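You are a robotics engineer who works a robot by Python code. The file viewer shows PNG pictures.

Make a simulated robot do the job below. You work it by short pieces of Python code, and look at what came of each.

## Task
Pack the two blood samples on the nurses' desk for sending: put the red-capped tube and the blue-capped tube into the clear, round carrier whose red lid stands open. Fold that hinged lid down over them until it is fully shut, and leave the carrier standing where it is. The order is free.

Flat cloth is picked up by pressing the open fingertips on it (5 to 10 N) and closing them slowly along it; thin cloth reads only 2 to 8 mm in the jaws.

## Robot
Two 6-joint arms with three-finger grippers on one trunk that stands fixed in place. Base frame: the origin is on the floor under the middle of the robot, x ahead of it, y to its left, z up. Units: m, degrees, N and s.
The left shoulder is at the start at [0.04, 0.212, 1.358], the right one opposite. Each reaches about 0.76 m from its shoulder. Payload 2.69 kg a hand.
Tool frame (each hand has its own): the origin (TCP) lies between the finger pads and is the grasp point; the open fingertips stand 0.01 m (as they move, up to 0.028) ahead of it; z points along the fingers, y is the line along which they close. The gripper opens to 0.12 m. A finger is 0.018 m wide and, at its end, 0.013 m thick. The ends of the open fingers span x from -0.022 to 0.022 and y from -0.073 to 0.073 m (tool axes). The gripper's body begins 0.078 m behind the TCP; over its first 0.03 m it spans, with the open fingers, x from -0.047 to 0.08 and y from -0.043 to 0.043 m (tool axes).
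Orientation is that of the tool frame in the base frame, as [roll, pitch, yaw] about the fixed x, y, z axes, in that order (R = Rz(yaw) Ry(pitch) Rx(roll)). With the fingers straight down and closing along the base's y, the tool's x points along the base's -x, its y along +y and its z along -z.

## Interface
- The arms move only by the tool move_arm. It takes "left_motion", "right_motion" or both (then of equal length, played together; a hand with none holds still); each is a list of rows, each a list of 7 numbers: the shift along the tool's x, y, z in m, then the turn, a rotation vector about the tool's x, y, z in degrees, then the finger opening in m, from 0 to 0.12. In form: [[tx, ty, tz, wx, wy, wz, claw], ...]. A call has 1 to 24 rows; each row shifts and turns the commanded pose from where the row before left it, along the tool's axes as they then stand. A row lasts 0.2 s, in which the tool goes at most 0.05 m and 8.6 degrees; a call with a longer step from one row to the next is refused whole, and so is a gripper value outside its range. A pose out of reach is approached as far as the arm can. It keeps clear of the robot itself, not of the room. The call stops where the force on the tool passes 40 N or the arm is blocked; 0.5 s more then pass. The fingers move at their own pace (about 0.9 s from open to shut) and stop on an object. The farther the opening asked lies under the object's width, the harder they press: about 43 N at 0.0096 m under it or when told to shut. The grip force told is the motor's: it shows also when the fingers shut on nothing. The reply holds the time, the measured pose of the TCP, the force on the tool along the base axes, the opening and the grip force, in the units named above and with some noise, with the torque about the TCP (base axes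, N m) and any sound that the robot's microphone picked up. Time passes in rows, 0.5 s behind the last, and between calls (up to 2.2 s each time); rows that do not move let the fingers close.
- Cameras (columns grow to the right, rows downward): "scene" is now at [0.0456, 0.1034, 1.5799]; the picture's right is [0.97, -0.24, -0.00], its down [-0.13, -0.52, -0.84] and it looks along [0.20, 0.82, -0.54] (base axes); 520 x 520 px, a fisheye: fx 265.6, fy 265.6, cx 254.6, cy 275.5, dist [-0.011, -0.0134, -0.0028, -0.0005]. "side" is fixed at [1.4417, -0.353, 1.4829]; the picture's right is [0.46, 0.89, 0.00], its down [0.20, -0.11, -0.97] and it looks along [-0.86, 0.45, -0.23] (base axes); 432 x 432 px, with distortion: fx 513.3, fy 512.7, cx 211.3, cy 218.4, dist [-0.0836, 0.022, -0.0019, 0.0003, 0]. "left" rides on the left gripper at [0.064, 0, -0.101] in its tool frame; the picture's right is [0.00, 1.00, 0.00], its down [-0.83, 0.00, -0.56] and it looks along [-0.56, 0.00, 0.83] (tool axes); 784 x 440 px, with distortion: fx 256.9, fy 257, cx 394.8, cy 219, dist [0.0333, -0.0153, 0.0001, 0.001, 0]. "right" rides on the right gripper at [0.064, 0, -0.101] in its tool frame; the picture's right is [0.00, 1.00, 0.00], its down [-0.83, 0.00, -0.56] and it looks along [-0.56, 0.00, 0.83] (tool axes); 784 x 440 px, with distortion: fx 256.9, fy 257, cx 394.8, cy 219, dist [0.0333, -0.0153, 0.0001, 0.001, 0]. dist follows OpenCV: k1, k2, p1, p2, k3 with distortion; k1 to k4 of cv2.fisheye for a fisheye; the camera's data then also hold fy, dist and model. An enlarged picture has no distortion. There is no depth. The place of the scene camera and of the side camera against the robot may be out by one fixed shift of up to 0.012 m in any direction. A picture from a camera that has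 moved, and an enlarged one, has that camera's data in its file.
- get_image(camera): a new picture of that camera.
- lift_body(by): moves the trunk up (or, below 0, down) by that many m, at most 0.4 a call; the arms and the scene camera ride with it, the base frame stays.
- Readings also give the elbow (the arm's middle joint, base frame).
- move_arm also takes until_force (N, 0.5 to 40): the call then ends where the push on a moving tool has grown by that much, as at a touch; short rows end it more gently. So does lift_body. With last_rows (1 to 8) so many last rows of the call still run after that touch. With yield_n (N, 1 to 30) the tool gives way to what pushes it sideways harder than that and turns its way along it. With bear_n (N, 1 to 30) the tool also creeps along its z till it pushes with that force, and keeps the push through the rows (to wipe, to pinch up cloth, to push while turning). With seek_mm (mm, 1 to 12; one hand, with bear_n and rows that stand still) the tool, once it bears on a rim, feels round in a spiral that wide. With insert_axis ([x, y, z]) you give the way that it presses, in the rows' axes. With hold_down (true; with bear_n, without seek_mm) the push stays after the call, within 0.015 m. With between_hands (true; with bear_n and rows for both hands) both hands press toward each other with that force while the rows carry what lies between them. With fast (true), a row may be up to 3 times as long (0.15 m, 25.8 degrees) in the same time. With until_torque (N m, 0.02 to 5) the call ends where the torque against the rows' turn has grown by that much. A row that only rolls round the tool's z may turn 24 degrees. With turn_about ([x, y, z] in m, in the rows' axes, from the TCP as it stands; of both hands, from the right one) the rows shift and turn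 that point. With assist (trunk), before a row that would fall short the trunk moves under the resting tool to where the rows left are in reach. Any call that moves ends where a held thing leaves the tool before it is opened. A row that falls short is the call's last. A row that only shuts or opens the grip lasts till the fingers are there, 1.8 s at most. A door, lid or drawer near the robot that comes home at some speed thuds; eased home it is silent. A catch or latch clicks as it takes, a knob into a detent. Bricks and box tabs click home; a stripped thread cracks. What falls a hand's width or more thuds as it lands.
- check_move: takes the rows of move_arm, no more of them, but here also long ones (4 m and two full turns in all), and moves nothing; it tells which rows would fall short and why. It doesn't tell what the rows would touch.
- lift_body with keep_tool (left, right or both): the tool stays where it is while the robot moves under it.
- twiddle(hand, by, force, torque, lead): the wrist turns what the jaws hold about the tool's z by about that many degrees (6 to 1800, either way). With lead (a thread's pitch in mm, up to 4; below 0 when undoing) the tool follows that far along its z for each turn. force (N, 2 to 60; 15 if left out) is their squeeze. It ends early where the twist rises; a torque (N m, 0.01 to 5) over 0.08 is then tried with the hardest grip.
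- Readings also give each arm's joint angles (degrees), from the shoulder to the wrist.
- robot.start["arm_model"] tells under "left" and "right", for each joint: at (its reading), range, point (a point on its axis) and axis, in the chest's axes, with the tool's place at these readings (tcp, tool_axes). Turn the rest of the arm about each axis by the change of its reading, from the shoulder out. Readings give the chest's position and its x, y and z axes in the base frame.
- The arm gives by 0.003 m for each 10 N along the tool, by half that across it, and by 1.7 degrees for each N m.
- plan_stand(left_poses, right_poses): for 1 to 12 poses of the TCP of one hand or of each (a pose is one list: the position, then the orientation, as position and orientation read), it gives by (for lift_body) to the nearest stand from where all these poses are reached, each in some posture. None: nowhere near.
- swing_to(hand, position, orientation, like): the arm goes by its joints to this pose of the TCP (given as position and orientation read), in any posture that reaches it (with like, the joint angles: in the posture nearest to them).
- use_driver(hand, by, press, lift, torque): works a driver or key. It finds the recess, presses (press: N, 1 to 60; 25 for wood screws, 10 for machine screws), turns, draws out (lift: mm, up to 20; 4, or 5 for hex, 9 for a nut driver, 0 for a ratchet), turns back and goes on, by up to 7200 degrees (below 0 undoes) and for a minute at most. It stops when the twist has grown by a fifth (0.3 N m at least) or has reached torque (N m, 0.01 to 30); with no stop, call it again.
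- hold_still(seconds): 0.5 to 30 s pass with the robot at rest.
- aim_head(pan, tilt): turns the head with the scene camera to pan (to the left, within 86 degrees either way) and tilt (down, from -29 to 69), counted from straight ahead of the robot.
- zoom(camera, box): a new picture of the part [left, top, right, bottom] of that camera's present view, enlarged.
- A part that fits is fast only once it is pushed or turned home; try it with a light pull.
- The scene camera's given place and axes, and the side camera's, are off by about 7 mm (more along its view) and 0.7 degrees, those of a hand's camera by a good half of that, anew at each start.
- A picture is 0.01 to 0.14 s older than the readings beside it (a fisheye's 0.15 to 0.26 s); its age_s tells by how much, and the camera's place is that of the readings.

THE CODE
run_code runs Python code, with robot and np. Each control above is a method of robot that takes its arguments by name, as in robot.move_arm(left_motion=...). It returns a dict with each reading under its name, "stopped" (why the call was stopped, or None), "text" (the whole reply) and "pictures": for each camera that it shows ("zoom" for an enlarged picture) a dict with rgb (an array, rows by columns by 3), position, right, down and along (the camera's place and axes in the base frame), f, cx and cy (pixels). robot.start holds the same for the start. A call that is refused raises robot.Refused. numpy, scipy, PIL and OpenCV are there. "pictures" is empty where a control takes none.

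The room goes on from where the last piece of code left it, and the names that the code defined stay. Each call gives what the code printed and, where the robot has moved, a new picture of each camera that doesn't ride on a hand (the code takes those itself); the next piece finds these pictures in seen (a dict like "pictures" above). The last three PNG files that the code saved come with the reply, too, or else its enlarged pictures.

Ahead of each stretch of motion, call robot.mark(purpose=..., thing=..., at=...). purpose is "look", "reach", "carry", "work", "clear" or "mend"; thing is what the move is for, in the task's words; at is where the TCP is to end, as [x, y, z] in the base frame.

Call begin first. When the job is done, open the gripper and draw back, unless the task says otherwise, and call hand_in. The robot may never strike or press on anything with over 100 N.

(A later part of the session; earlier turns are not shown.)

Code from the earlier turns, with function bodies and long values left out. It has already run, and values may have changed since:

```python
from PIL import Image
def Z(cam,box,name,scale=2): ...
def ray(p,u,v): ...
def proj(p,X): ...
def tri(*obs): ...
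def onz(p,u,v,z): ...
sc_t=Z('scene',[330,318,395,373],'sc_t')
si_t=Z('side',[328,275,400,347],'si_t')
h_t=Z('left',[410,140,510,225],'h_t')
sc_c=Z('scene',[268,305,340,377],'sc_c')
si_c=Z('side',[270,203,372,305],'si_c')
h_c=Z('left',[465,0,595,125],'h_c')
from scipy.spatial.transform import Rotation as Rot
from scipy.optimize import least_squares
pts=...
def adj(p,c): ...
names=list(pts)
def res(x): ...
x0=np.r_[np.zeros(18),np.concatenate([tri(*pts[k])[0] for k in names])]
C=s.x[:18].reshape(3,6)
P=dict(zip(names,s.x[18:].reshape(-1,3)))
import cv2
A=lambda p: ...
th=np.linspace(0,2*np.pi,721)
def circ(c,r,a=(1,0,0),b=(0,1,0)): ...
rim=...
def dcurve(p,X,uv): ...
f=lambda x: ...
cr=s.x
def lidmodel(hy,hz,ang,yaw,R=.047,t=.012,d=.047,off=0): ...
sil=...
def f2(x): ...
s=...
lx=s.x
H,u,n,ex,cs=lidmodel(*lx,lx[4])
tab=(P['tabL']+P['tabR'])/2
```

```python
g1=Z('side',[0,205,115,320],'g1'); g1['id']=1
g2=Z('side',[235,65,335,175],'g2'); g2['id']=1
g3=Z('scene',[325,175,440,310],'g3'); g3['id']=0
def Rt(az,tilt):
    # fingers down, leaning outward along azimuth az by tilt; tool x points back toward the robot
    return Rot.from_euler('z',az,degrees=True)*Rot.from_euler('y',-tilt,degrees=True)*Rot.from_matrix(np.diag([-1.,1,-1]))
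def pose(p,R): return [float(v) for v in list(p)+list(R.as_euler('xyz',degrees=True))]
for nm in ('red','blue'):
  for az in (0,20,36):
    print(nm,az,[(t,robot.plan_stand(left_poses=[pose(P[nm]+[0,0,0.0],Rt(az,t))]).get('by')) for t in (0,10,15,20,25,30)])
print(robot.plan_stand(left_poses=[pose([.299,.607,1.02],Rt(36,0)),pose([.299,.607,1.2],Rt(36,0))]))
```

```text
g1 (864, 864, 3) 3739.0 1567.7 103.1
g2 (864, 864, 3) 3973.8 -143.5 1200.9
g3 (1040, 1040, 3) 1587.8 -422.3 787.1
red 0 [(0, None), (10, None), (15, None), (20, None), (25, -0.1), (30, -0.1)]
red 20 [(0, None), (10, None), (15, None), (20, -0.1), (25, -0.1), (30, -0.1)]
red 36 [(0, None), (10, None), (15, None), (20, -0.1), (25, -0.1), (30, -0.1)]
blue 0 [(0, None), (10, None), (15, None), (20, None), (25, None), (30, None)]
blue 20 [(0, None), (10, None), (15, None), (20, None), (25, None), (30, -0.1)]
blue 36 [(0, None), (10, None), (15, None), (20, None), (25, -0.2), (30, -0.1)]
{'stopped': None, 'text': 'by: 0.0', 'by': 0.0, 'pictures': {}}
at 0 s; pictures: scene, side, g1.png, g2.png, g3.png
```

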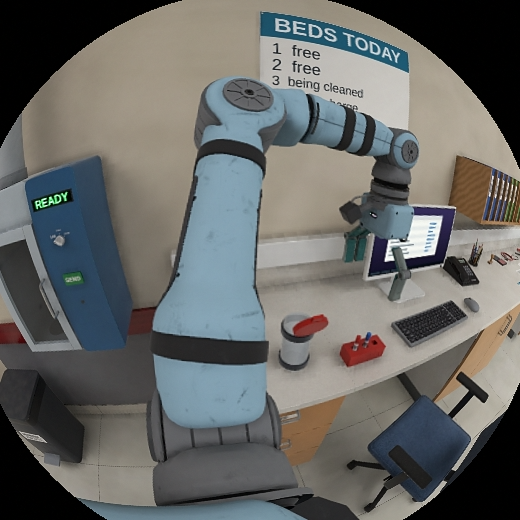

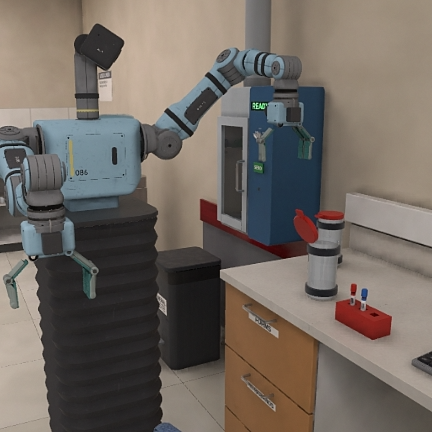

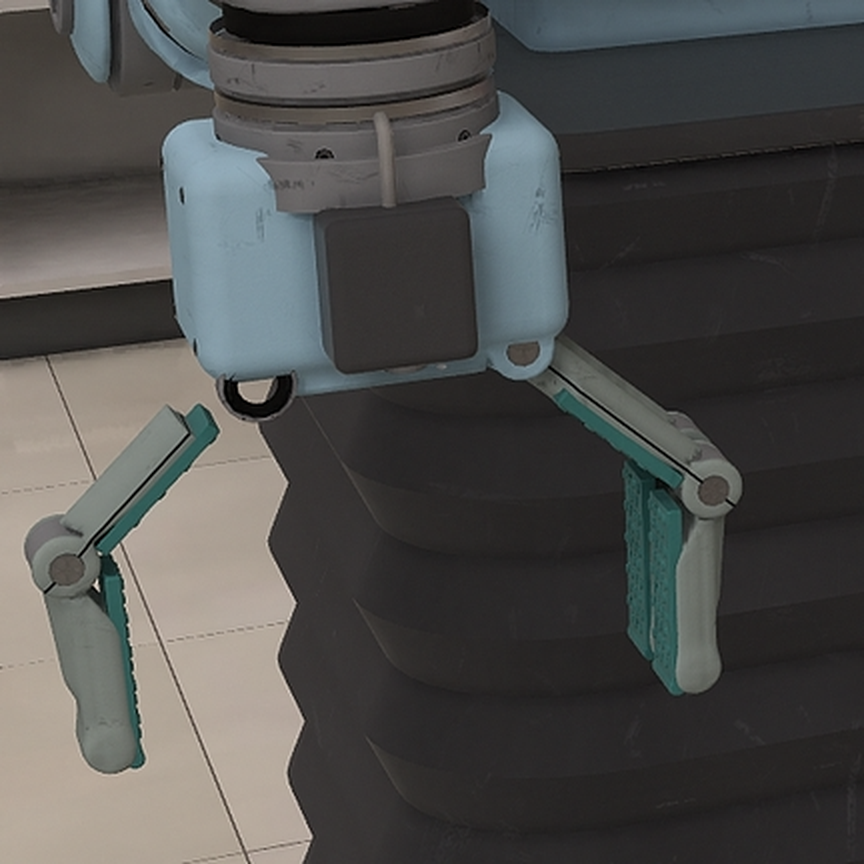

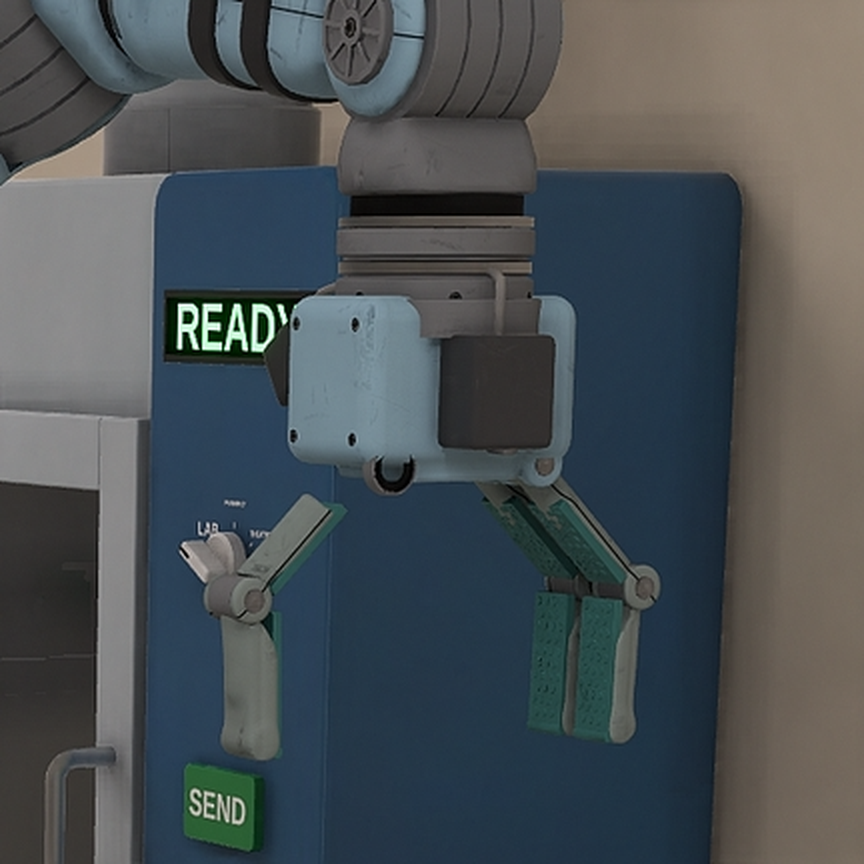

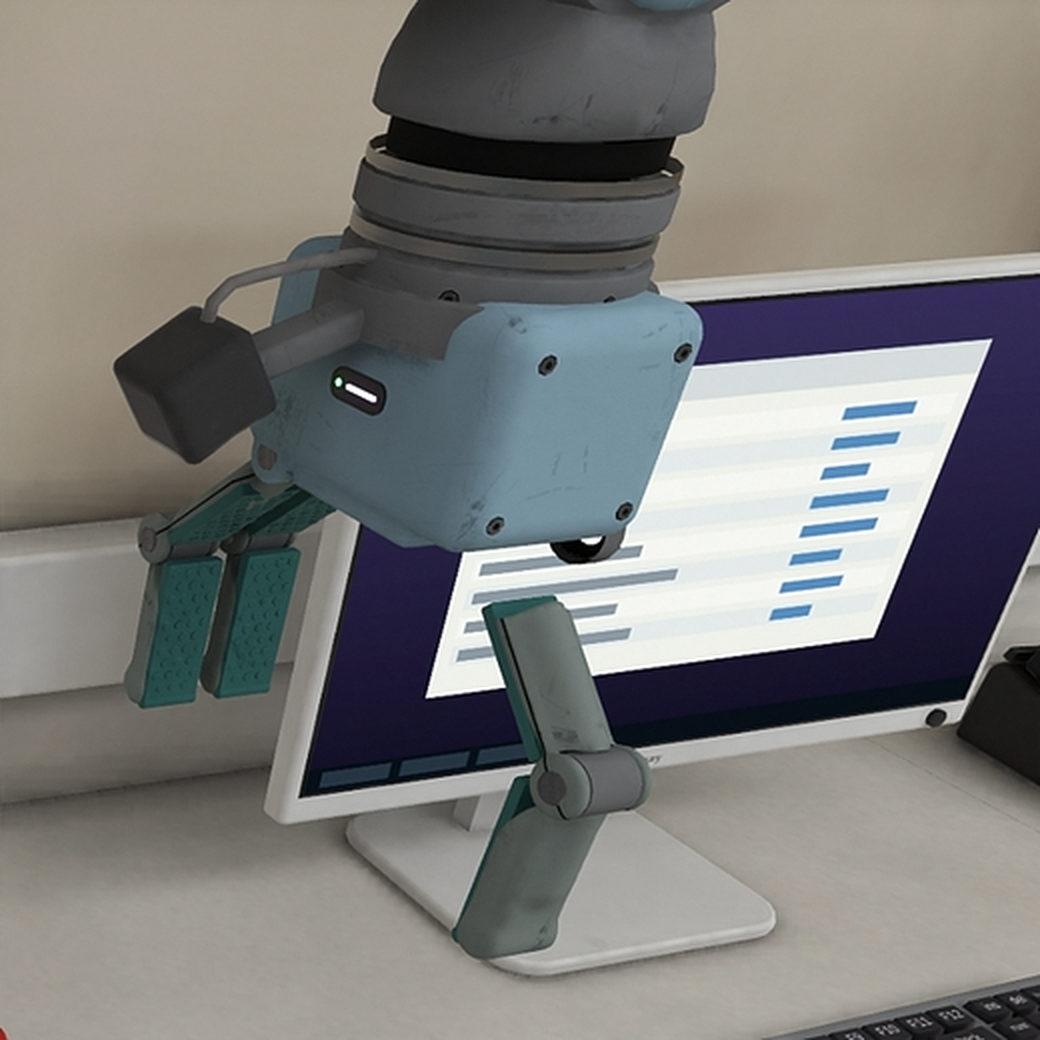

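```python
st=robot.start
def cur(r): return np.array(r['left_position']),Rot.from_euler('xyz',r['left_orientation'],degrees=True)
p0,R0=cur(st)
def onx(p,u,v,x):
    o,d=ray(p,u,v);return o+d*(x-o[0])/d[0]
for nm,uv,x in (('base1',(391,472),.009),('kn1',(254,602),.009),('tip1',(265,759),.009),('base2',(545,466),.024),('kn2',(645,587),.022),('tip2',(620,743),.022),('box',(454,451),.047),('box2',(553,447),.047),('body',(400,462),.03)):
    print(nm,R0.inv().apply(onx(A(g2),*uv,p0[0]+x)-p0).round(4))
pr=np.array(st['right_position'])
for nm,uv,x in (('base1',(257,385),.009),('kn1',(65,570),.009),('tip1',(115,772),.009),('base2',(523,352),.024),('kn2',(712,490),.022),('kn2o',(743,488),.022),('tip2',(697,694),.022),('box',(335,375),.047),('box2',(478,357),.047)):
    print(nm,R0.inv().apply(onx(A(g1),*uv,pr[0]+x)-pr).round(4))
am=st['arm_model']['left'];J=[0,1,3,4,5,6]
q0=np.array(am['at'])[J];rng=np.array(am['range'])[J]
def fk(q):
    p=np.array(am['tcp']);R=Rot.from_matrix(np.array(am['tool_axes']).T)
    for k in range(5,-1,-1):
        j=J[k];r=Rot.from_rotvec(np.array(am['axis'][j])*np.radians(q[k]-q0[k]));c=np.array(am['point'][j])
        p=c+r.apply(p-c);R=r*R
    return p,R
def ik(p,R,cz,qs):
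    t=np.array(p)-[.0013,-.0009,cz]
    def f(q):
        a,b=fk(q);return np.r_[(a-t)*1000,np.degrees((b*R.inv()).as_rotvec())*3]
    s=least_squares(f,np.clip(qs,rng[:,0]+.1,rng[:,1]-.1),bounds=(rng[:,0],rng[:,1]));return s.x,np.linalg.norm(s.fun)
for cz in (1.258,1.228):
  for nm,p,az,t in (('red',[.483,.552,1.01],37,20),('redup',[.483,.552,1.07],37,20),('red',[.483,.552,1.01],37,15),('red',[.486,.554,1.01],37,11),('blue',[.523,.552,1.01],36,25),('blueup',[.523,.552,1.07],36,25),('blue',[.523,.552,1.01],36,20),('car',[.299,.607,1.2],36,20),('car',[.299,.607,1.2],0,20),('car',[.299,.607,1.03],36,5),('car',[.299,.607,1.03],0,5)):
    q,e=ik(p,Rt(az,t),cz,q0);print(cz,nm,az,t,q.round(0),round(e,1))
```

```text
base1 [-0.0092 -0.0234 -0.0814]
kn1 [-0.0092 -0.0754 -0.0414]
tip1 [-0.0091 -0.0699  0.0097]
base2 [-0.0241  0.0272 -0.0826]
kn2 [-0.0219  0.072  -0.0413]
tip2 [-0.0219  0.0642  0.0108]
box [-0.0472 -0.0258 -0.0896]
box2 [-0.0471  0.0129 -0.0899]
body [-0.0302 -0.0346 -0.0857]
base1 [-0.0092 -0.0344 -0.0798]
kn1 [-0.0092 -0.0798 -0.0419]
tip1 [-0.0091 -0.0734  0.0094]
base2 [-0.0241  0.024  -0.0836]
kn2 [-0.022   0.0674 -0.0415]
kn2o [-0.0219  0.075  -0.0408]
tip2 [-0.0219  0.0607  0.0106]
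box [-0.0472 -0.0222 -0.091 ]
box2 [-0.0471  0.0095 -0.0907]
1.258 red 37 20 [-60. 136.  62. 146. -34.  19.] 0.0
1.258 redup 37 20 [-51. 136.  63. 142. -42.  21.] 0.0
1.258 red 37 15 [-65. 138.  52. 158. -44.  11.] 0.0
1.258 red 37 11 [-66. 139.  49. 160. -47.   8.] 9.0
1.258 blue 36 25 [-66. 141.  55. 153. -30.  16.] 1.7
1.258 blueup 36 25 [-58. 141.  55. 149. -38.  17.] 0.0
1.258 blue 36 20 [-66. 141.  53. 157. -35.  13.] 10.9
1.258 car 36 20 [  37.   90.   81.   75. -110.   21.] 8.6
1.258 car 0 20 [  39.   90.   70.   84. -109.  -21.] 5.4
1.258 car 36 5 [ -2.  90.  74.  89. -85.  20.] 4.3
1.258 car 0 5 [ -2.  90.  71.  92. -84. -20.] 3.4
1.228 red 37 20 [-55. 136.  63. 143. -38.  21.] 0.0
1.228 redup 37 20 [-47. 137.  62. 141. -47.  21.] 0.0
1.228 red 37 15 [-60. 138.  53. 154. -47.  12.] 0.0
1.228 red 37 11 [-66. 140.  42. 162. -56.   6.] 2.1
1.228 blue 36 25 [-62. 141.  55. 151. -35.  17.] 0.0
1.228 blueup 36 25 [-54. 141.  54. 148. -43.  17.] 0.0
1.228 blue 36 20 [-66. 142.  46. 160. -44.  10.] 2.3
1.228 car 36 20 [  30.   99.   81.   86. -102.   23.] 0.0
1.228 car 0 20 [ 24. 102.  69. 100. -99. -21.] 0.0
1.228 car 36 5 [  5.  90.  74.  87. -91.  19.] 3.8
1.228 car 0 5 [  5.  90.  71.  90. -91. -19.] 3.0
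at 0 s; pictures: none, as the robot has not moved
```

```python
def grasp(top,az,t,dz=0):
    R=Rt(az,t);return np.array(top)+[0,0,-.010+dz]-R.apply([0,0,.016]),R
qs=np.array([-40,135,60,140,-45,20.])
for cz in (1.19,1.16,1.13):
  print(cz)
  L=[('red',*grasp(P['red'],37,15)),('redup',*grasp(P['red'],37,15,.06)),('blue',*grasp(P['blue'],36,22)),('blueup',*grasp(P['blue'],36,22,.06)),
   ('mid',[.42,.58,1.19],Rt(36,12)),('car_hi',[.299,.607,1.2],Rt(36,10)),('car5',[.301,.607,1.025],Rt(36,5)),('car8',[.301,.607,1.025],Rt(36,8)),('car0',[.299,.607,1.025],Rt(36,0)),
   ('lid0',[.299,.48,1.16],Rt(0,0)),('lid0',[.299,.48,1.16],Rt(90,20)),('lid1',[.299,.62,1.11],Rt(0,0)),('lid1',[.299,.62,1.11],Rt(90,20))]
  for nm,p,R in L:
    q,e=ik(p,R,cz,qs);print('  ',nm,q.round(0),round(e,1))
print(robot.plan_stand(left_poses=[pose(p,R) for _,p,R in L[:7]]))
r=robot.get_image(camera='right')['pictures']['right'];Image.fromarray(r['rgb']).save('r.png')
# inner radius of the mouth
for uv in ((985,158),(1155,310),(1120,505),(830,716),(660,600),(800,215),(1000,648)):
    w=onz(A(h_c),*uv,cr[2]);print(w,np.linalg.norm(w[:2]-cr[:2]).round(4))
```

```text
1.19
   red [-57. 139.  50. 154. -53.  11.] 0.0
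   redup [-52. 140.  44. 154. -63.  10.] 0.0
   blue [-61. 142.  47. 157. -46.  11.] 0.0
   blueup [-56. 143.  42. 156. -56.  10.] 0.0
   mid [-41. 139.  28. 149. -89.  -0.] 0.0
   car_hi [ -3. 122.  58. 118. -94.   8.] 0.0
   car5 [  9.  92.  74.  88. -95.  20.] 0.0
   car8 [ 13.  90.  75.  84. -96.  20.] 6.7
   car0 [-14. 107.  67. 111. -83.  14.] 0.0
   lid0 [  3. 124.  90. 124. -93.  -0.] 0.0
   lid0 [  2. 131. 106. 110. -87. 104.] 0.0
   lid1 [-19. 118.  52. 123. -91. -33.] 0.0
   lid1 [  1. 110.  82.  90. -91.  81.] 0.0
1.16
   red [-54. 139.  48. 153. -58.  11.] 0.0
   redup [-51. 141.  39. 155. -69.   8.] 0.0
   blue [-58. 142.  45. 156. -51.  11.] 0.0
   blueup [-55. 144.  37. 157. -61.   9.] 0.0
   mid [-47. 141.  12. 154. -98.  -5.] 4.7
   car_hi [ -8. 127.  49. 124. -97.   3.] 0.0
   car5 [  2. 101.  72.  99. -90.  18.] 0.0
   car8 [  19.   90.   76.   82. -102.   20.] 1.9
   car0 [-13. 110.  65. 113. -86.  12.] 0.0
   lid0 [  1. 129.  84. 128. -95.  -4.] 0.0
   lid0 [  3. 135. 101. 115. -88.  99.] 0.0
   lid1 [-21. 122.  45. 127. -95. -37.] 0.0
   lid1 [ -1. 116.  78.  96. -90.  78.] 0.0
1.13
   red [-52. 140.  44. 154. -63.  10.] 0.0
   redup [-52. 143.  31. 157. -76.   6.] 0.0
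   blue [-56. 143.  42. 156. -56.  10.] 0.0
   blueup [-56. 145.  28. 159. -69.   6.] 0.0
   mid [-44. 142.  12. 152. -99.  -5.] 13.7
   car_hi [ -15.  132.   36.  130. -102.   -4.] 0.0
   car5 [ -1. 107.  69. 105. -90.  16.] 0.0
   car8 [  9. 101.  74.  96. -94.  20.] 0.0
   car0 [-13. 113.  61. 117. -89.  10.] 0.0
   lid0 [ -0. 133.  78. 133. -98.  -9.] 0.0
   lid0 [  3. 139.  96. 119. -90.  94.] 0.0
   lid1 [ -26.  126.   36.  132. -100.  -42.] 0.0
   lid1 [ -3. 121.  73. 101. -91.  74.] 0.0
{'stopped': None, 'text': 'by: None', 'by': None, 'pictures': {}}
[0.258  0.6096 1.0671] 0.0411
[0.2783 0.6445 1.0671] 0.0425
[0.3065 0.6495 1.0671] 0.0428
[0.3401 0.6091 1.0671] 0.0411
[0.3208 0.5731 1.0671] 0.0406
[0.2652 0.5822 1.0671] 0.0422
[0.329  0.6364 1.0671] 0.0417
at 0 s; pictures: scene, side, r.png
```

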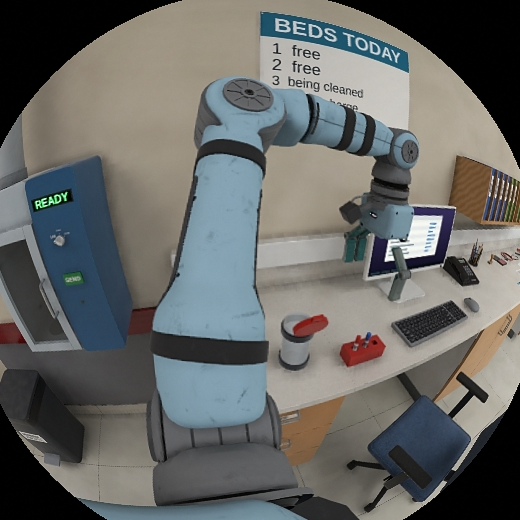

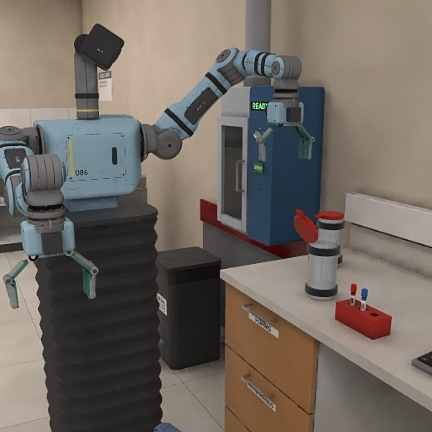

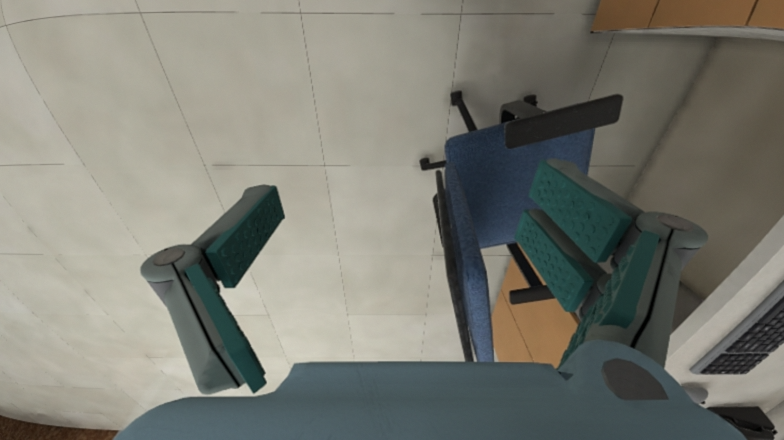

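```python
c1=Z('right',[380,130,600,370],'c1',1)
c2=Z('left',[170,190,340,375],'c2',1)
from scipy.spatial.transform import Slerp
def torows(start,way):
    p,R=start;rows=[]
    for q,S,g in way:
        rows.append([float(v) for v in list(R.inv().apply(np.array(q)-p))+list(np.degrees((R.inv()*S).as_rotvec()))+[g]]);p,R=np.array(q),S
    return rows
for by in (-.15,-.18,-.2):
  sh=np.array([0,0,-by])
  for nm,t in (('red',17),('red',20),('blue',23),('blue',25)):
    W=[grasp(P[nm],36,t,.06),grasp(P[nm],36,t),grasp(P[nm],36,t,.06),([.42,.58,1.18],Rt(36,20)),([.299,.607,1.2],Rt(36,8)),([.301,.607,1.1],Rt(36,4)),([.301,.607,1.025],Rt(36,4))]
    print(by,nm,t,robot.check_move(left_motion=torows((p0,R0),[(np.array(p)+sh,R,.04) for p,R in W]))['text'])
```

```text
c1 (443, 784, 3) 478.4 217.8 165.0
c2 (443, 784, 3) 621.6 725.9 69.9
-0.15 red 17 every row is in reach
-0.15 red 20 every row is in reach
-0.15 blue 23 every row is in reach
-0.15 blue 25 every row is in reach
-0.18 red 17 every row is in reach
-0.18 red 20 every row is in reach
-0.18 blue 23 every row is in reach
-0.18 blue 25 every row is in reach
-0.2 red 17 every row is in reach
-0.2 red 20 every row is in reach
-0.2 blue 23 every row is in reach
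-0.2 blue 25 every row is in reach
at 0 s; pictures: scene, side, c1.png, c2.png
```

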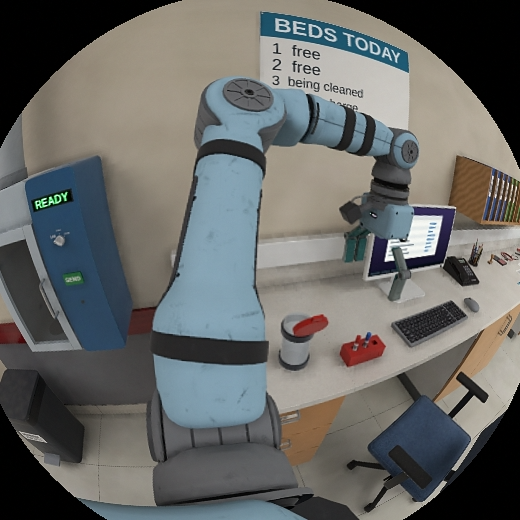

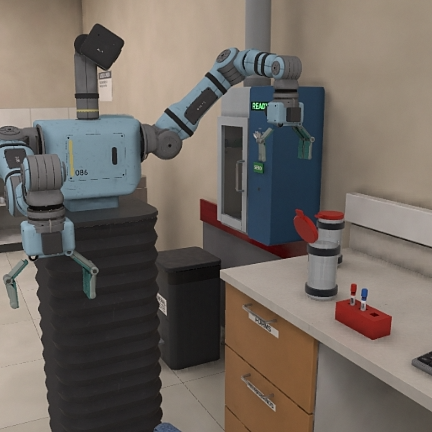

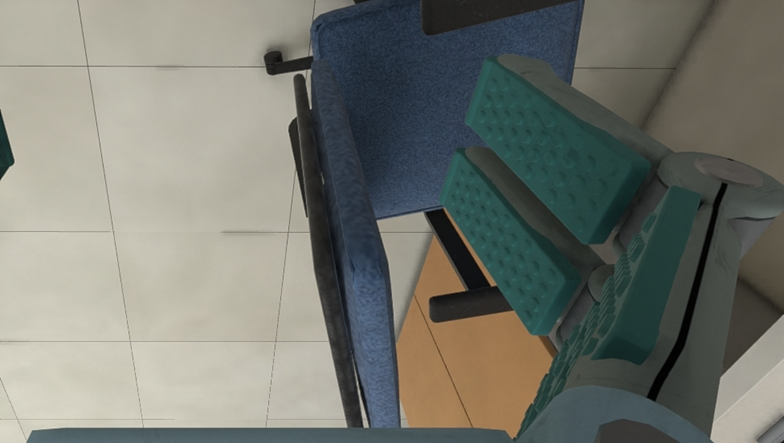

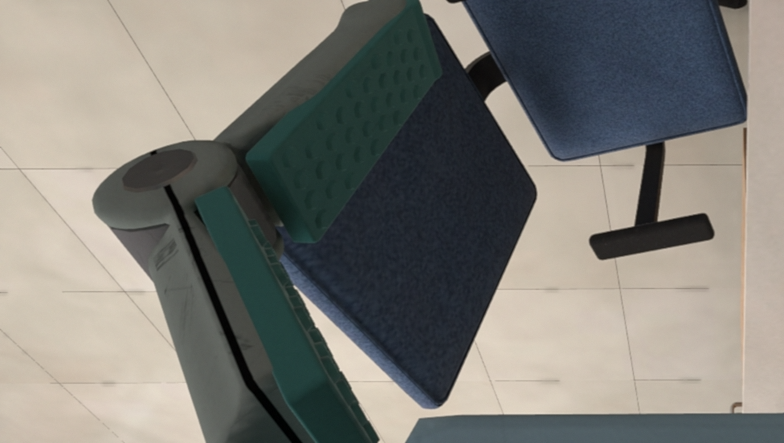

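```python
print(tri((c1,328,62),(c2,428,15)))
print(tri((c1,385,255),(c2,262,222)))
for z in (1.0,.97,.95,.92,.9): print(z,onz(c1,385,255,z),onz(c1,350,265,z),onz(c1,316,265,z),onz(c1,398,400,z),'|',onz(c2,290,250,z),onz(c2,440,404,z))
from scipy.interpolate import PchipInterpolator
def path(start,way,g0,step=.035,turn=7,nmin=2,ease=True):
    ps=np.array([start[0]]+[w[0] for w in way],float);Rs=Rot.concatenate([start[1]]+[w[1] for w in way]);gs=[g0]+[w[2] for w in way]
    d=[max(np.linalg.norm(ps[i+1]-ps[i])/step,np.degrees((Rs[i].inv()*Rs[i+1]).magnitude())/turn,1e-3) for i in range(len(way))]
    s=np.r_[0,np.cumsum(d)];n=max(nmin,int(np.ceil(s[-1]*(1.3 if ease else 1))))
    t=np.arange(1,n+1)/n
    if ease: t=.4*t+.6*(3*t**2-2*t**3)
    t=np.clip(t*s[-1],0,s[-1]);f=PchipInterpolator(s,ps);sl=Slerp(s,Rs)
    return [(f(x),sl(x),float(np.interp(x,s,gs))) for x in t]
cz=1.3578-.18
for nm,t in (('red',17),('blue',23)):
    print(nm)
    W=path(grasp(P[nm],36,t),[(*grasp(P[nm],36,t,.06),0),([.41,.585,1.17],Rt(36,t),0),([.31,.612,1.2],Rt(36,10),0),([.301,.607,1.1],Rt(36,4),0),([.301,.607,1.025],Rt(36,4),0)],0)
    q=qs
    for p,R,_ in W:
        q,e=ik(p,R,cz,q);print(p.round(3),q.round(0),round(e,1))
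```

```text
(array([ 0.7523, -0.0484,  0.5666]), [0.0014, 0.0014])
(array([ 0.7732, -0.0734,  0.9627]), [0.0135, 0.0135])
1.0 [ 0.7181 -0.0968  1.    ] [ 0.7278 -0.1192  1.    ] [ 0.728  -0.1427  1.    ] [ 0.8946 -0.0499  1.    ] | [ 0.7947 -0.0314  1.    ] [1.0977 0.0464 1.    ]
0.97 [ 0.7473 -0.0823  0.97  ] [ 0.7583 -0.1074  0.97  ] [ 0.7585 -0.134   0.97  ] [ 0.9462 -0.0294  0.97  ] | [ 0.8303 -0.0629  0.97  ] [1.1542 0.0203 0.97  ]
0.95 [ 0.7668 -0.0726  0.95  ] [ 0.7786 -0.0996  0.95  ] [ 0.7788 -0.1281  0.95  ] [ 0.9805 -0.0158  0.95  ] | [ 0.854  -0.0839  0.95  ] [1.1918 0.0028 0.95  ]
0.92 [ 0.7961 -0.058   0.92  ] [ 0.8091 -0.0879  0.92  ] [ 0.8093 -0.1194  0.92  ] [1.0321 0.0047 0.92  ] | [ 0.8896 -0.1154  0.92  ] [ 1.2483 -0.0233  0.92  ]
0.9 [ 0.8156 -0.0483  0.9   ] [ 0.8294 -0.0801  0.9   ] [ 0.8296 -0.1135  0.9   ] [1.0665 0.0184 0.9   ] | [ 0.9133 -0.1365  0.9   ] [ 1.286  -0.0408  0.9   ]
red
[0.486 0.554 1.022] [-51. 138.  53. 150. -53.  13.] 0.0
[0.486 0.554 1.04 ] [-50. 139.  52. 150. -56.  12.] 0.0
[0.486 0.554 1.062] [-48. 139.  50. 150. -59.  12.] 0.0
[0.484 0.555 1.085] [-47. 140.  47. 150. -63.  11.] 0.0
[0.472 0.561 1.11 ] [-43. 139.  47. 148. -67.  10.] 0.0
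[0.452 0.569 1.137] [-37. 138.  48. 145. -71.   9.] 0.0
[0.426 0.579 1.159] [-30. 135.  49. 140. -74.   9.] 0.0
[0.4   0.588 1.175] [-25. 133.  50. 136. -78.   8.] 0.0
[0.362 0.599 1.188] [-18. 130.  51. 131. -85.   7.] 0.0
[0.325 0.609 1.197] [-11. 127.  51. 126. -91.   5.] 0.0
[0.309 0.612 1.199] [-11. 126.  49. 125. -94.   3.] 0.0
[0.305 0.61  1.176] [ -9. 123.  54. 122. -94.   6.] 0.0
[0.302 0.608 1.138] [ -6. 118.  60. 117. -92.  10.] 0.0
[0.301 0.607 1.103] [ -6. 114.  64. 113. -91.  12.] 0.0
[0.301 0.607 1.078] [ -5. 110.  67. 109. -89.  15.] 0.0
[0.301 0.607 1.056] [ -3. 106.  70. 105. -89.  16.] 0.0
[0.301 0.607 1.038] [ -2. 103.  71. 102. -88.  17.] 0.0
[0.301 0.607 1.025] [ -1. 100.  72.  99. -88.  18.] 0.0
blue
[0.525 0.553 1.022] [-57. 142.  48. 154. -48.  13.] 0.0
[0.525 0.553 1.04 ] [-55. 142.  47. 154. -51.  12.] 0.0
[0.525 0.553 1.06 ] [-54. 143.  44. 154. -54.  12.] 0.0
[0.523 0.554 1.081] [-52. 143.  43. 154. -57.  11.] 0.0
[0.51  0.558 1.102] [-47. 142.  45. 151. -59.  11.] 0.0
[0.487 0.564 1.124] [-40. 140.  50. 145. -61.  13.] 0.0
[0.458 0.572 1.145] [-31. 136.  56. 137. -63.  15.] 0.0
[0.426 0.581 1.162] [-21. 132.  62. 130. -66.  17.] 0.0
[0.395 0.589 1.176] [-15. 129.  62. 126. -73.  15.] 0.0
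[0.355 0.6   1.189] [-11. 127.  59. 124. -82.  11.] 0.0
[0.321 0.61  1.198] [ -8. 126.  54. 123. -90.   7.] 0.0
[0.309 0.612 1.198] [-11. 126.  49. 125. -94.   3.] 0.0
[0.304 0.61  1.173] [ -9. 123.  54. 121. -94.   6.] 0.0
[0.302 0.608 1.135] [ -6. 118.  61. 116. -92.  10.] 0.0
[0.301 0.607 1.101] [ -6. 114.  64. 113. -90.  12.] 0.0
[0.301 0.607 1.077] [ -5. 110.  67. 109. -89.  15.] 0.0
[0.301 0.607 1.055] [ -3. 106.  70. 105. -89.  16.] 0.0
[0.301 0.607 1.038] [ -2. 103.  71. 102. -88.  18.] 0.0
[0.301 0.607 1.025] [ -1. 100.  72.  99. -88.  18.] 0.0
at 0 s; pictures: none, as the robot has not moved
```

```python
def show(r):
    print({k:r[k] for k in ('stopped','time','left_position','left_orientation','left_wrist_force','left_wrist_torque','left_finger_gap','left_gripper_force','left_joint angles','chest position')})
    ex=[l for l in r['text'].split('\n') if not l.startswith(('left_','right_','time','chest','head','trunk travel'))]
    if ex: print(ex)
cmd=[p0,R0,.12]
def play(W,**kw):
    global cmd,last
    last=robot.move_arm(left_motion=torows(cmd[:2],W),**kw);show(last)
    cmd=[np.array(W[-1][0]),W[-1][1],W[-1][2]]
    if last['stopped']: cmd[:2]=cur(last)
    a,b=cur(last);print('err',(a-cmd[0]).round(4),np.degrees((b*cmd[1].inv()).as_rotvec()).round(2))
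    return last
def go(way,step=.035,turn=6.5,nmin=2,**kw): return play(path(cmd[:2],way,cmd[2],step,turn,nmin),**kw)
pg,Rg=grasp(P['red'],36,17)
robot.mark(purpose='reach',thing='red-capped tube',at=pg.tolist())
go([(pg+[0,0,.055+.18],Rg,.042)])
last=robot.lift_body(by=-.18);show(last);cmd[0]=cmd[0]-[0,0,.18]
print(cmd[0])
h=robot.get_image(camera='left')['pictures']['left'];Image.fromarray(h['rgb']).save('h.png')
h1=Z('left',[300,60,490,230],'h1');s1=Z('side',[310,240,400,330],'s1');s1['id']=1
```

```text
{'stopped': None, 'time': 2.2, 'left_position': [0.487, 0.5554, 1.2417], 'left_orientation': [-179.8, 16.8, -143.7], 'left_wrist_force': [-0.1, -0.5, -0.6], 'left_wrist_torque': [0.03, 0.0, -0.01], 'left_finger_gap': 0.042, 'left_gripper_force': 0.0, 'left_joint angles': [-48.8, 139.7, 0.0, 48.5, 150.9, -60.1, 11.3], 'chest position': [0.0013, -0.0009, 1.3578]}
["left joints allow a turn about the tool's z of: [180.0, -160.0]"]
err [ 0.0008  0.001  -0.0015] [-0.27  0.05  0.24]
{'stopped': None, 'time': 5.0, 'left_position': [0.4863, 0.5558, 1.0634], 'left_orientation': [-179.8, 16.9, -143.7], 'left_wrist_force': [-0.2, 0.2, 1.3], 'left_wrist_torque': [0.03, -0.05, -0.01], 'left_finger_gap': 0.042, 'left_gripper_force': 0.0, 'left_joint angles': [-48.7, 139.7, 0.0, 48.6, 150.7, -60.0, 11.4], 'chest position': [-0.0008, 0.0001, 1.1769]}
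[0.48620169 0.55435894 1.06316632]
h1 (886, 1568, 3) 1353.6 783.9 829.5
s1 (864, 864, 3) 4788.8 -923.5 -199.3
at 5 s; pictures: scene, side, h.png, h1.png, s1.png
```

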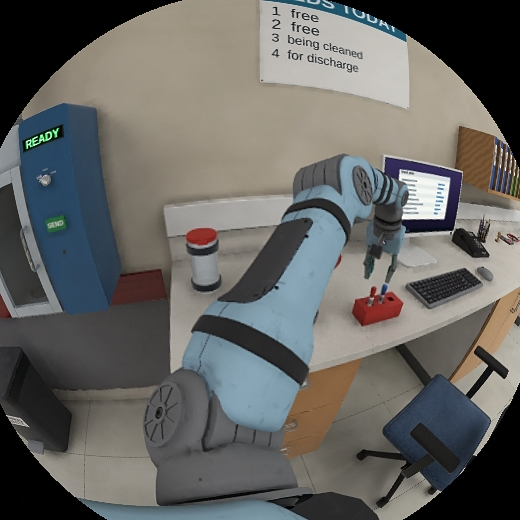

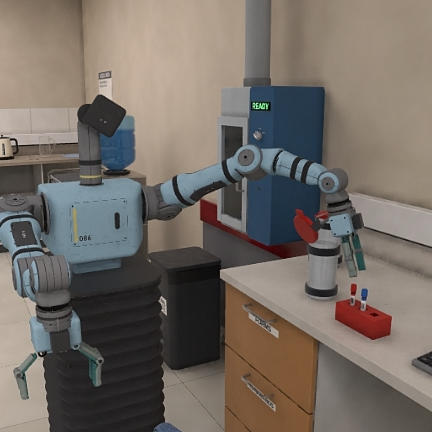

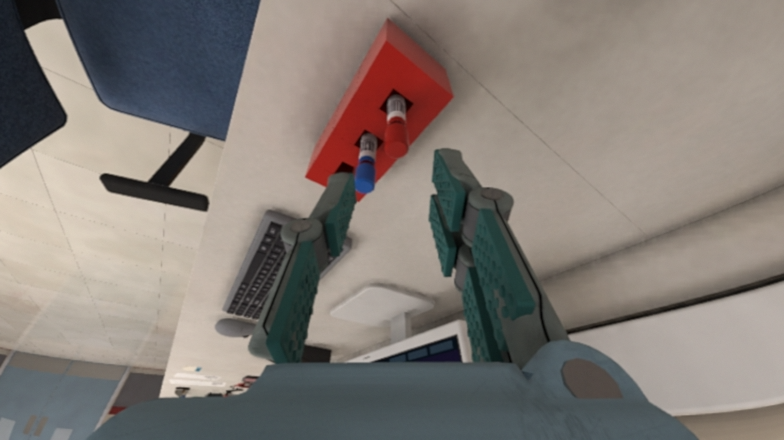

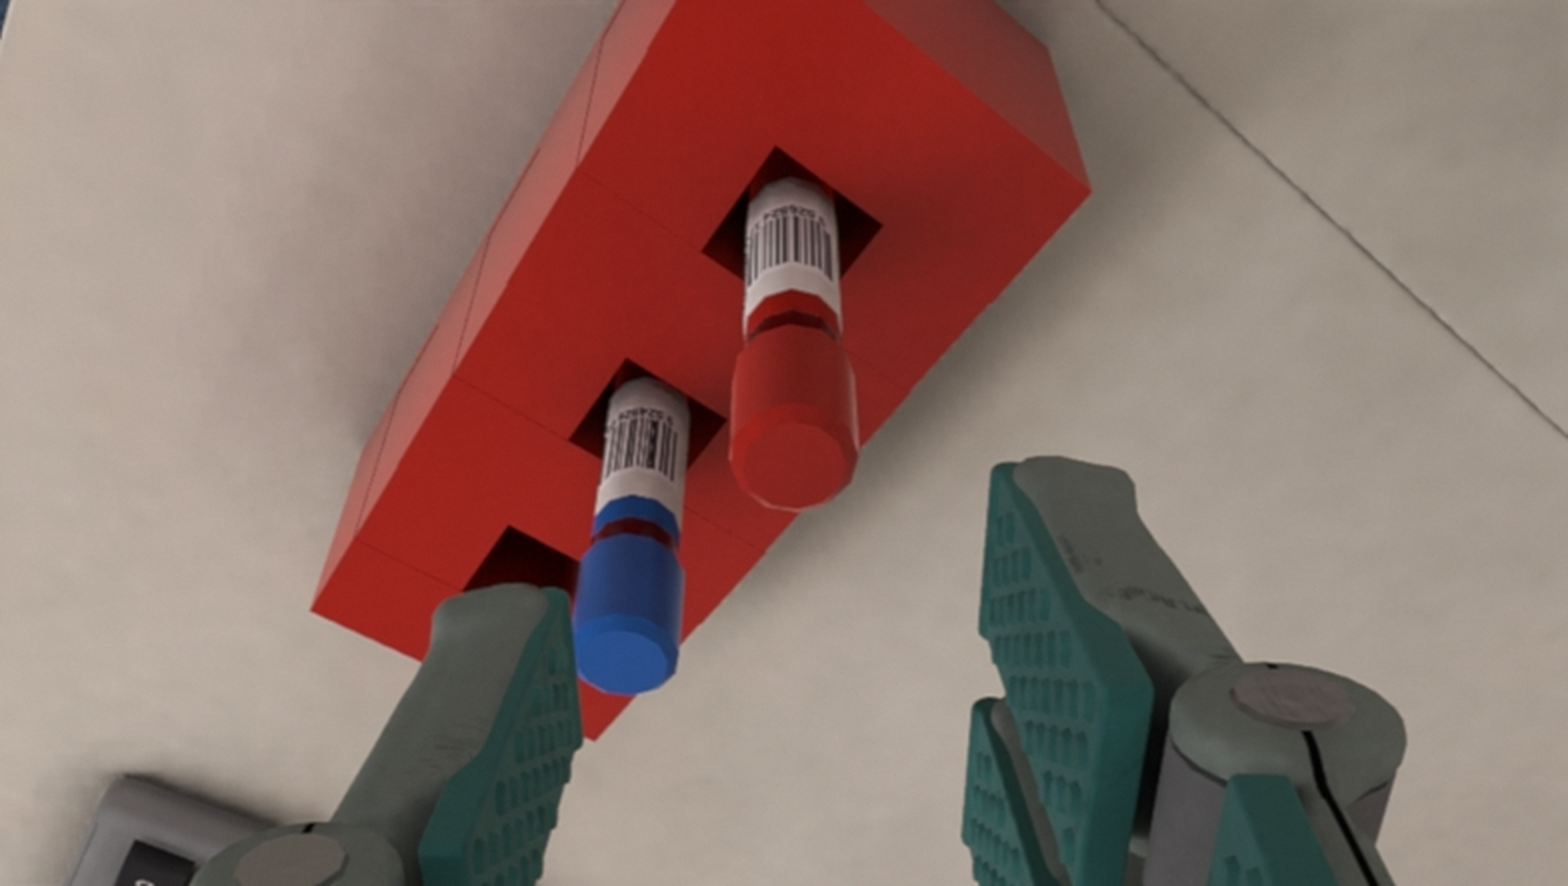

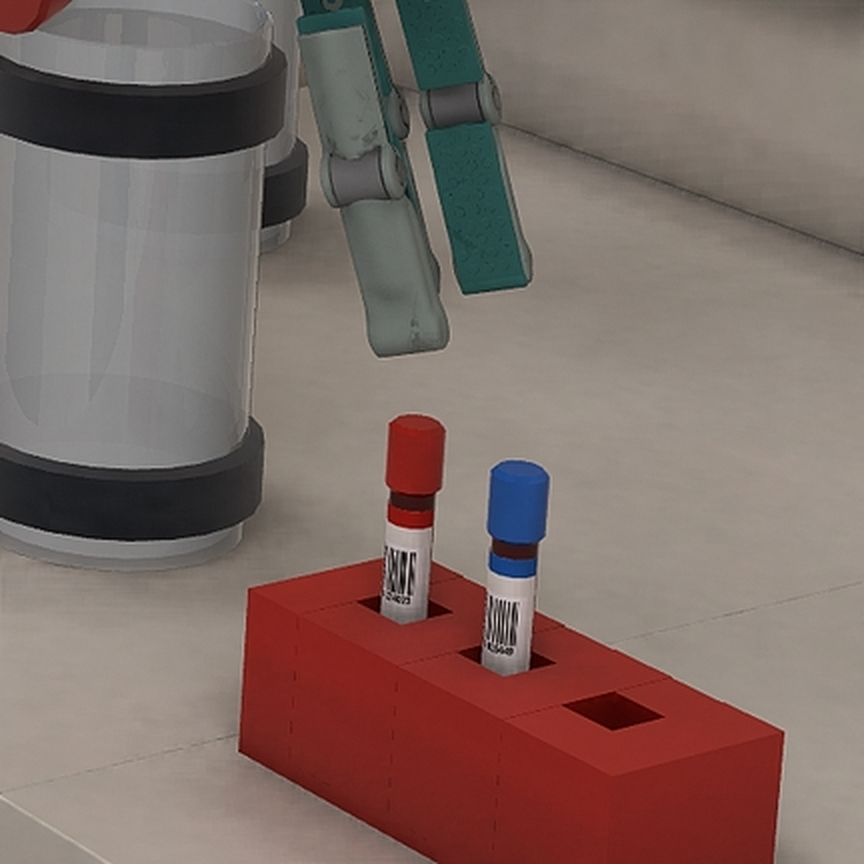

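```python
pc,Rc=cur(last)
def intool(p,u,v,ax,val):
    o,d=ray(p,u,v);o=Rc.inv().apply(o-pc);d=Rc.inv().apply(d);return (o+d*(val-o[ax])/d[ax]).round(4)
for uv in ((993,463),(981,632),(975,702),(962,835),(568,590),(582,738)):
    print(uv,intool(h1,*uv,2,.027),intool(h1,*uv,1,.021 if uv[0]>780 else -.021))
print('red',onz(h1,794,464,1.003),tri((h1,794,464),(A(s1),417,422)))
print('blue',onz(h1,627,662,1.003),tri((h1,627,662),(A(s1),520,469)))
print('T01',onz(h1,1092,190,.948),'T10',onz(h1,310,610,.948),'T11',onz(h1,595,741,.948))
for X in ([.009,-.034,.027],[-.009,-.034,.027],[-.009,-.021,.027],[-.004,.021,.027],[-.022,.021,.027]): print(X,proj(A(s1),pc+Rc.apply(X)).round())
```

```text
(993, 463) [0.022  0.0183 0.027 ] [0.0162 0.021  0.0442]
(981, 632) [0.0042 0.0185 0.027 ] [-0.0033  0.021   0.0427]
(975, 702) [-0.004   0.0185  0.027 ] [-0.0126  0.021   0.0429]
(962, 835) [-0.0211  0.0183  0.027 ] [-0.0329  0.021   0.0445]
(568, 590) [ 0.0091 -0.0238  0.027 ] [ 0.0161 -0.021   0.0111]
(582, 738) [-0.0082 -0.0239  0.027 ] [ 0.0013 -0.021   0.0106]
red [0.4924 0.5592 1.003 ] (array([0.4908, 0.5576, 1.0041]), [0.0012, 0.0012])
blue [0.5325 0.5598 1.003 ] (array([0.5306, 0.5581, 1.0039]), [0.0014, 0.0014])
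T01 [0.4616 0.5896 0.948 ] T10 [0.6037 0.5284 0.948 ] T11 [0.6036 0.5897 0.948 ]
[0.009, -0.034, 0.027] [383. 348.]
[-0.009, -0.034, 0.027] [448. 339.]
[-0.009, -0.021, 0.027] [458. 325.]
[-0.004, 0.021, 0.027] [469. 283.]
[-0.022, 0.021, 0.027] [533. 274.]
at 5 s; pictures: none, as the robot has not moved
```

```python
h1['id']=2;h1['R']=Rc;h_t['R']=R0;h_c['R']=R0
def adj(p,c):
    q=dict(p);t=c[:3];w=c[3:]
    if p['id']==2: t=p['R'].apply(t);w=p['R'].apply(w)
    R=Rot.from_rotvec(w).as_matrix();q['position']=p['position']+t
    for a in ('right','down','along'): q[a]=R@p[a]
    return q
pts['red'].append((h1,794,464));pts['blue'].append((h1,627,662));pts['T01'].append((h1,1092,190));pts['T10'].append((h1,310,610));pts['T11'].append((h1,595,741));pts['H00'].append((h1,509,525))
T=lambda X: pc+Rc.apply(X)
T0=lambda X: p0+R0.apply(X)
known=[(h1,993,463,T([.022,.021,.027]),6),(h1,981,632,T([.004,.021,.027]),6),(h1,975,702,T([-.004,.021,.027]),6),(h1,962,835,T([-.0215,.021,.027]),6),(h1,568,590,T([.009,-.021,.027]),6),(h1,582,738,T([-.0085,-.021,.027]),6),
(s1,463,294,T([-.004,.021,.027]),4),(s1,527,286,T([-.022,.021,.027]),4),(s1,378,357,T([.009,-.034,.027]),4),
(g2,449.5,594.5,T0([-.0155,0,-.0405]),5)]
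def res(x):
    C=x[:18].reshape(3,6);P=dict(zip(names,x[18:].reshape(-1,3)));r=[]
    for k in names:
        for p,u,v in pts[k]:
            r+=list((proj(adj(p,C[p['id']]),P[k])-[u,v])/(5 if 'tab' in k else 3 if p['id']==2 else 1.5))
    for p,u,v,X,sg in known: r+=list((proj(adj(p,C[p['id']]),X)-[u,v])/sg)
    for i,(s,a) in enumerate(((.007,.5),(.007,.5),(.003,.3))):
        r+=list(C[i,:3]/s)+list(C[i,3:]/np.radians(a))
    for a,b in (('T00','T01'),('T00','T10'),('T00','T11'),('B00','B01'),('B00','B10')): r.append((P[a][2]-P[b][2])/.0003)
    for a in ('00','01','10'): r+=list((P['T'+a][:2]-P['B'+a][:2])/.0003)
    return np.array(r)
s=least_squares(res,x0);C=s.x[:18].reshape(3,6);P=dict(zip(names,s.x[18:].reshape(-1,3)))
print(s.cost,C[:,:3].round(4),np.degrees(C[:,3:]).round(2))
for k in names: print(k,P[k].round(4))
s=least_squares(f,[.3,.61,1.07,.045],x_scale=.001,diff_step=1e-4,loss='soft_l1',f_scale=3);cr=s.x;print(cr)
s=least_squares(f2,lx,x_scale=[.001,.001,1,1,.001,.001],diff_step=[1e-2,3e-4,2e-3,.9,1e-2,3e-2]);lx=s.x;print(lx)
```

```text
12.37839091051817 [[ 0.0094  0.0101 -0.0122]
 [-0.0029  0.003  -0.0034]
 [ 0.0002  0.0027 -0.0011]] [[ 0.4   0.18  0.12]
 [ 0.03 -0.02  0.19]
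 [ 0.04  0.09  0.  ]]
red [0.4895 0.5601 1.0054]
blue [0.5291 0.5602 1.0052]
T00 [0.4595 0.5299 0.9507]
T01 [0.459  0.5905 0.9506]
T10 [0.5999 0.53   0.9507]
T11 [0.5997 0.5908 0.9507]
B00 [0.4594 0.5299 0.901 ]
B01 [0.459  0.5905 0.901 ]
B10 [0.5998 0.5299 0.901 ]
H00 [0.5602 0.5507 0.9508]
H10 [0.5786 0.5508 0.9506]
H11 [0.5787 0.5696 0.951 ]
tabL [0.287  0.5137 1.174 ]
tabR [0.313  0.5143 1.1738]
[0.29961303 0.60896803 1.07062627 0.04464497]
[4.16660679e-02 1.07840861e+00 1.15034739e+02 2.59744564e-01
 4.53609033e-02 1.41044419e-02]
at 5 s; pictures: none, as the robot has not moved
```

```python
red=np.array([.4898,.560,1.005]);blue=np.array([.5297,.560,1.005])
pg,Rg=grasp(red,36,17,-.002)
robot.mark(purpose='reach',thing='red-capped tube',at=pg.tolist())
tgt=pg-[0,.001,0]
W=path(cmd[:2],[(tgt,Rg,.034)],cmd[2],step=.02)
W+=[(tgt,Rg,g) for g in (.026,.018,.012,.012)]
play(W)
def views(sbox,hbox=[300,100,490,270]):
    global hz,sz,pc,Rc
    pc,Rc=cur(last)
    hz=Z('left',hbox,'hz');hz['id']=2;hz['R']=Rc
    sz=Z('side',sbox,'sz');sz['id']=1
views([315,250,395,330])
```

```text
{'stopped': None, 'time': 7.5, 'left_position': [0.4865, 0.556, 1.0077], 'left_orientation': [-179.9, 16.8, -143.7], 'left_wrist_force': [0.0, 0.4, 0.5], 'left_wrist_torque': [-0.01, 0.06, 0.02], 'left_finger_gap': 0.0154, 'left_gripper_force': 10.8, 'left_joint angles': [-53.4, 138.0, 0.0, 53.2, 150.7, -51.4, 12.6], 'chest position': [-0.0006, 0.0001, 1.1769]}
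["left joints allow a turn about the tool's z of: [180.0, -160.0]"]
err [ 0.0005 -0.0003 -0.0006] [-0.2   0.11  0.27]
hz (886, 1568, 3) 1346.8 783.9 619.9
sz (864, 864, 3) 5382.6 -1091.1 -330.3
at 8 s; pictures: scene, side, hz.png, sz.png
```

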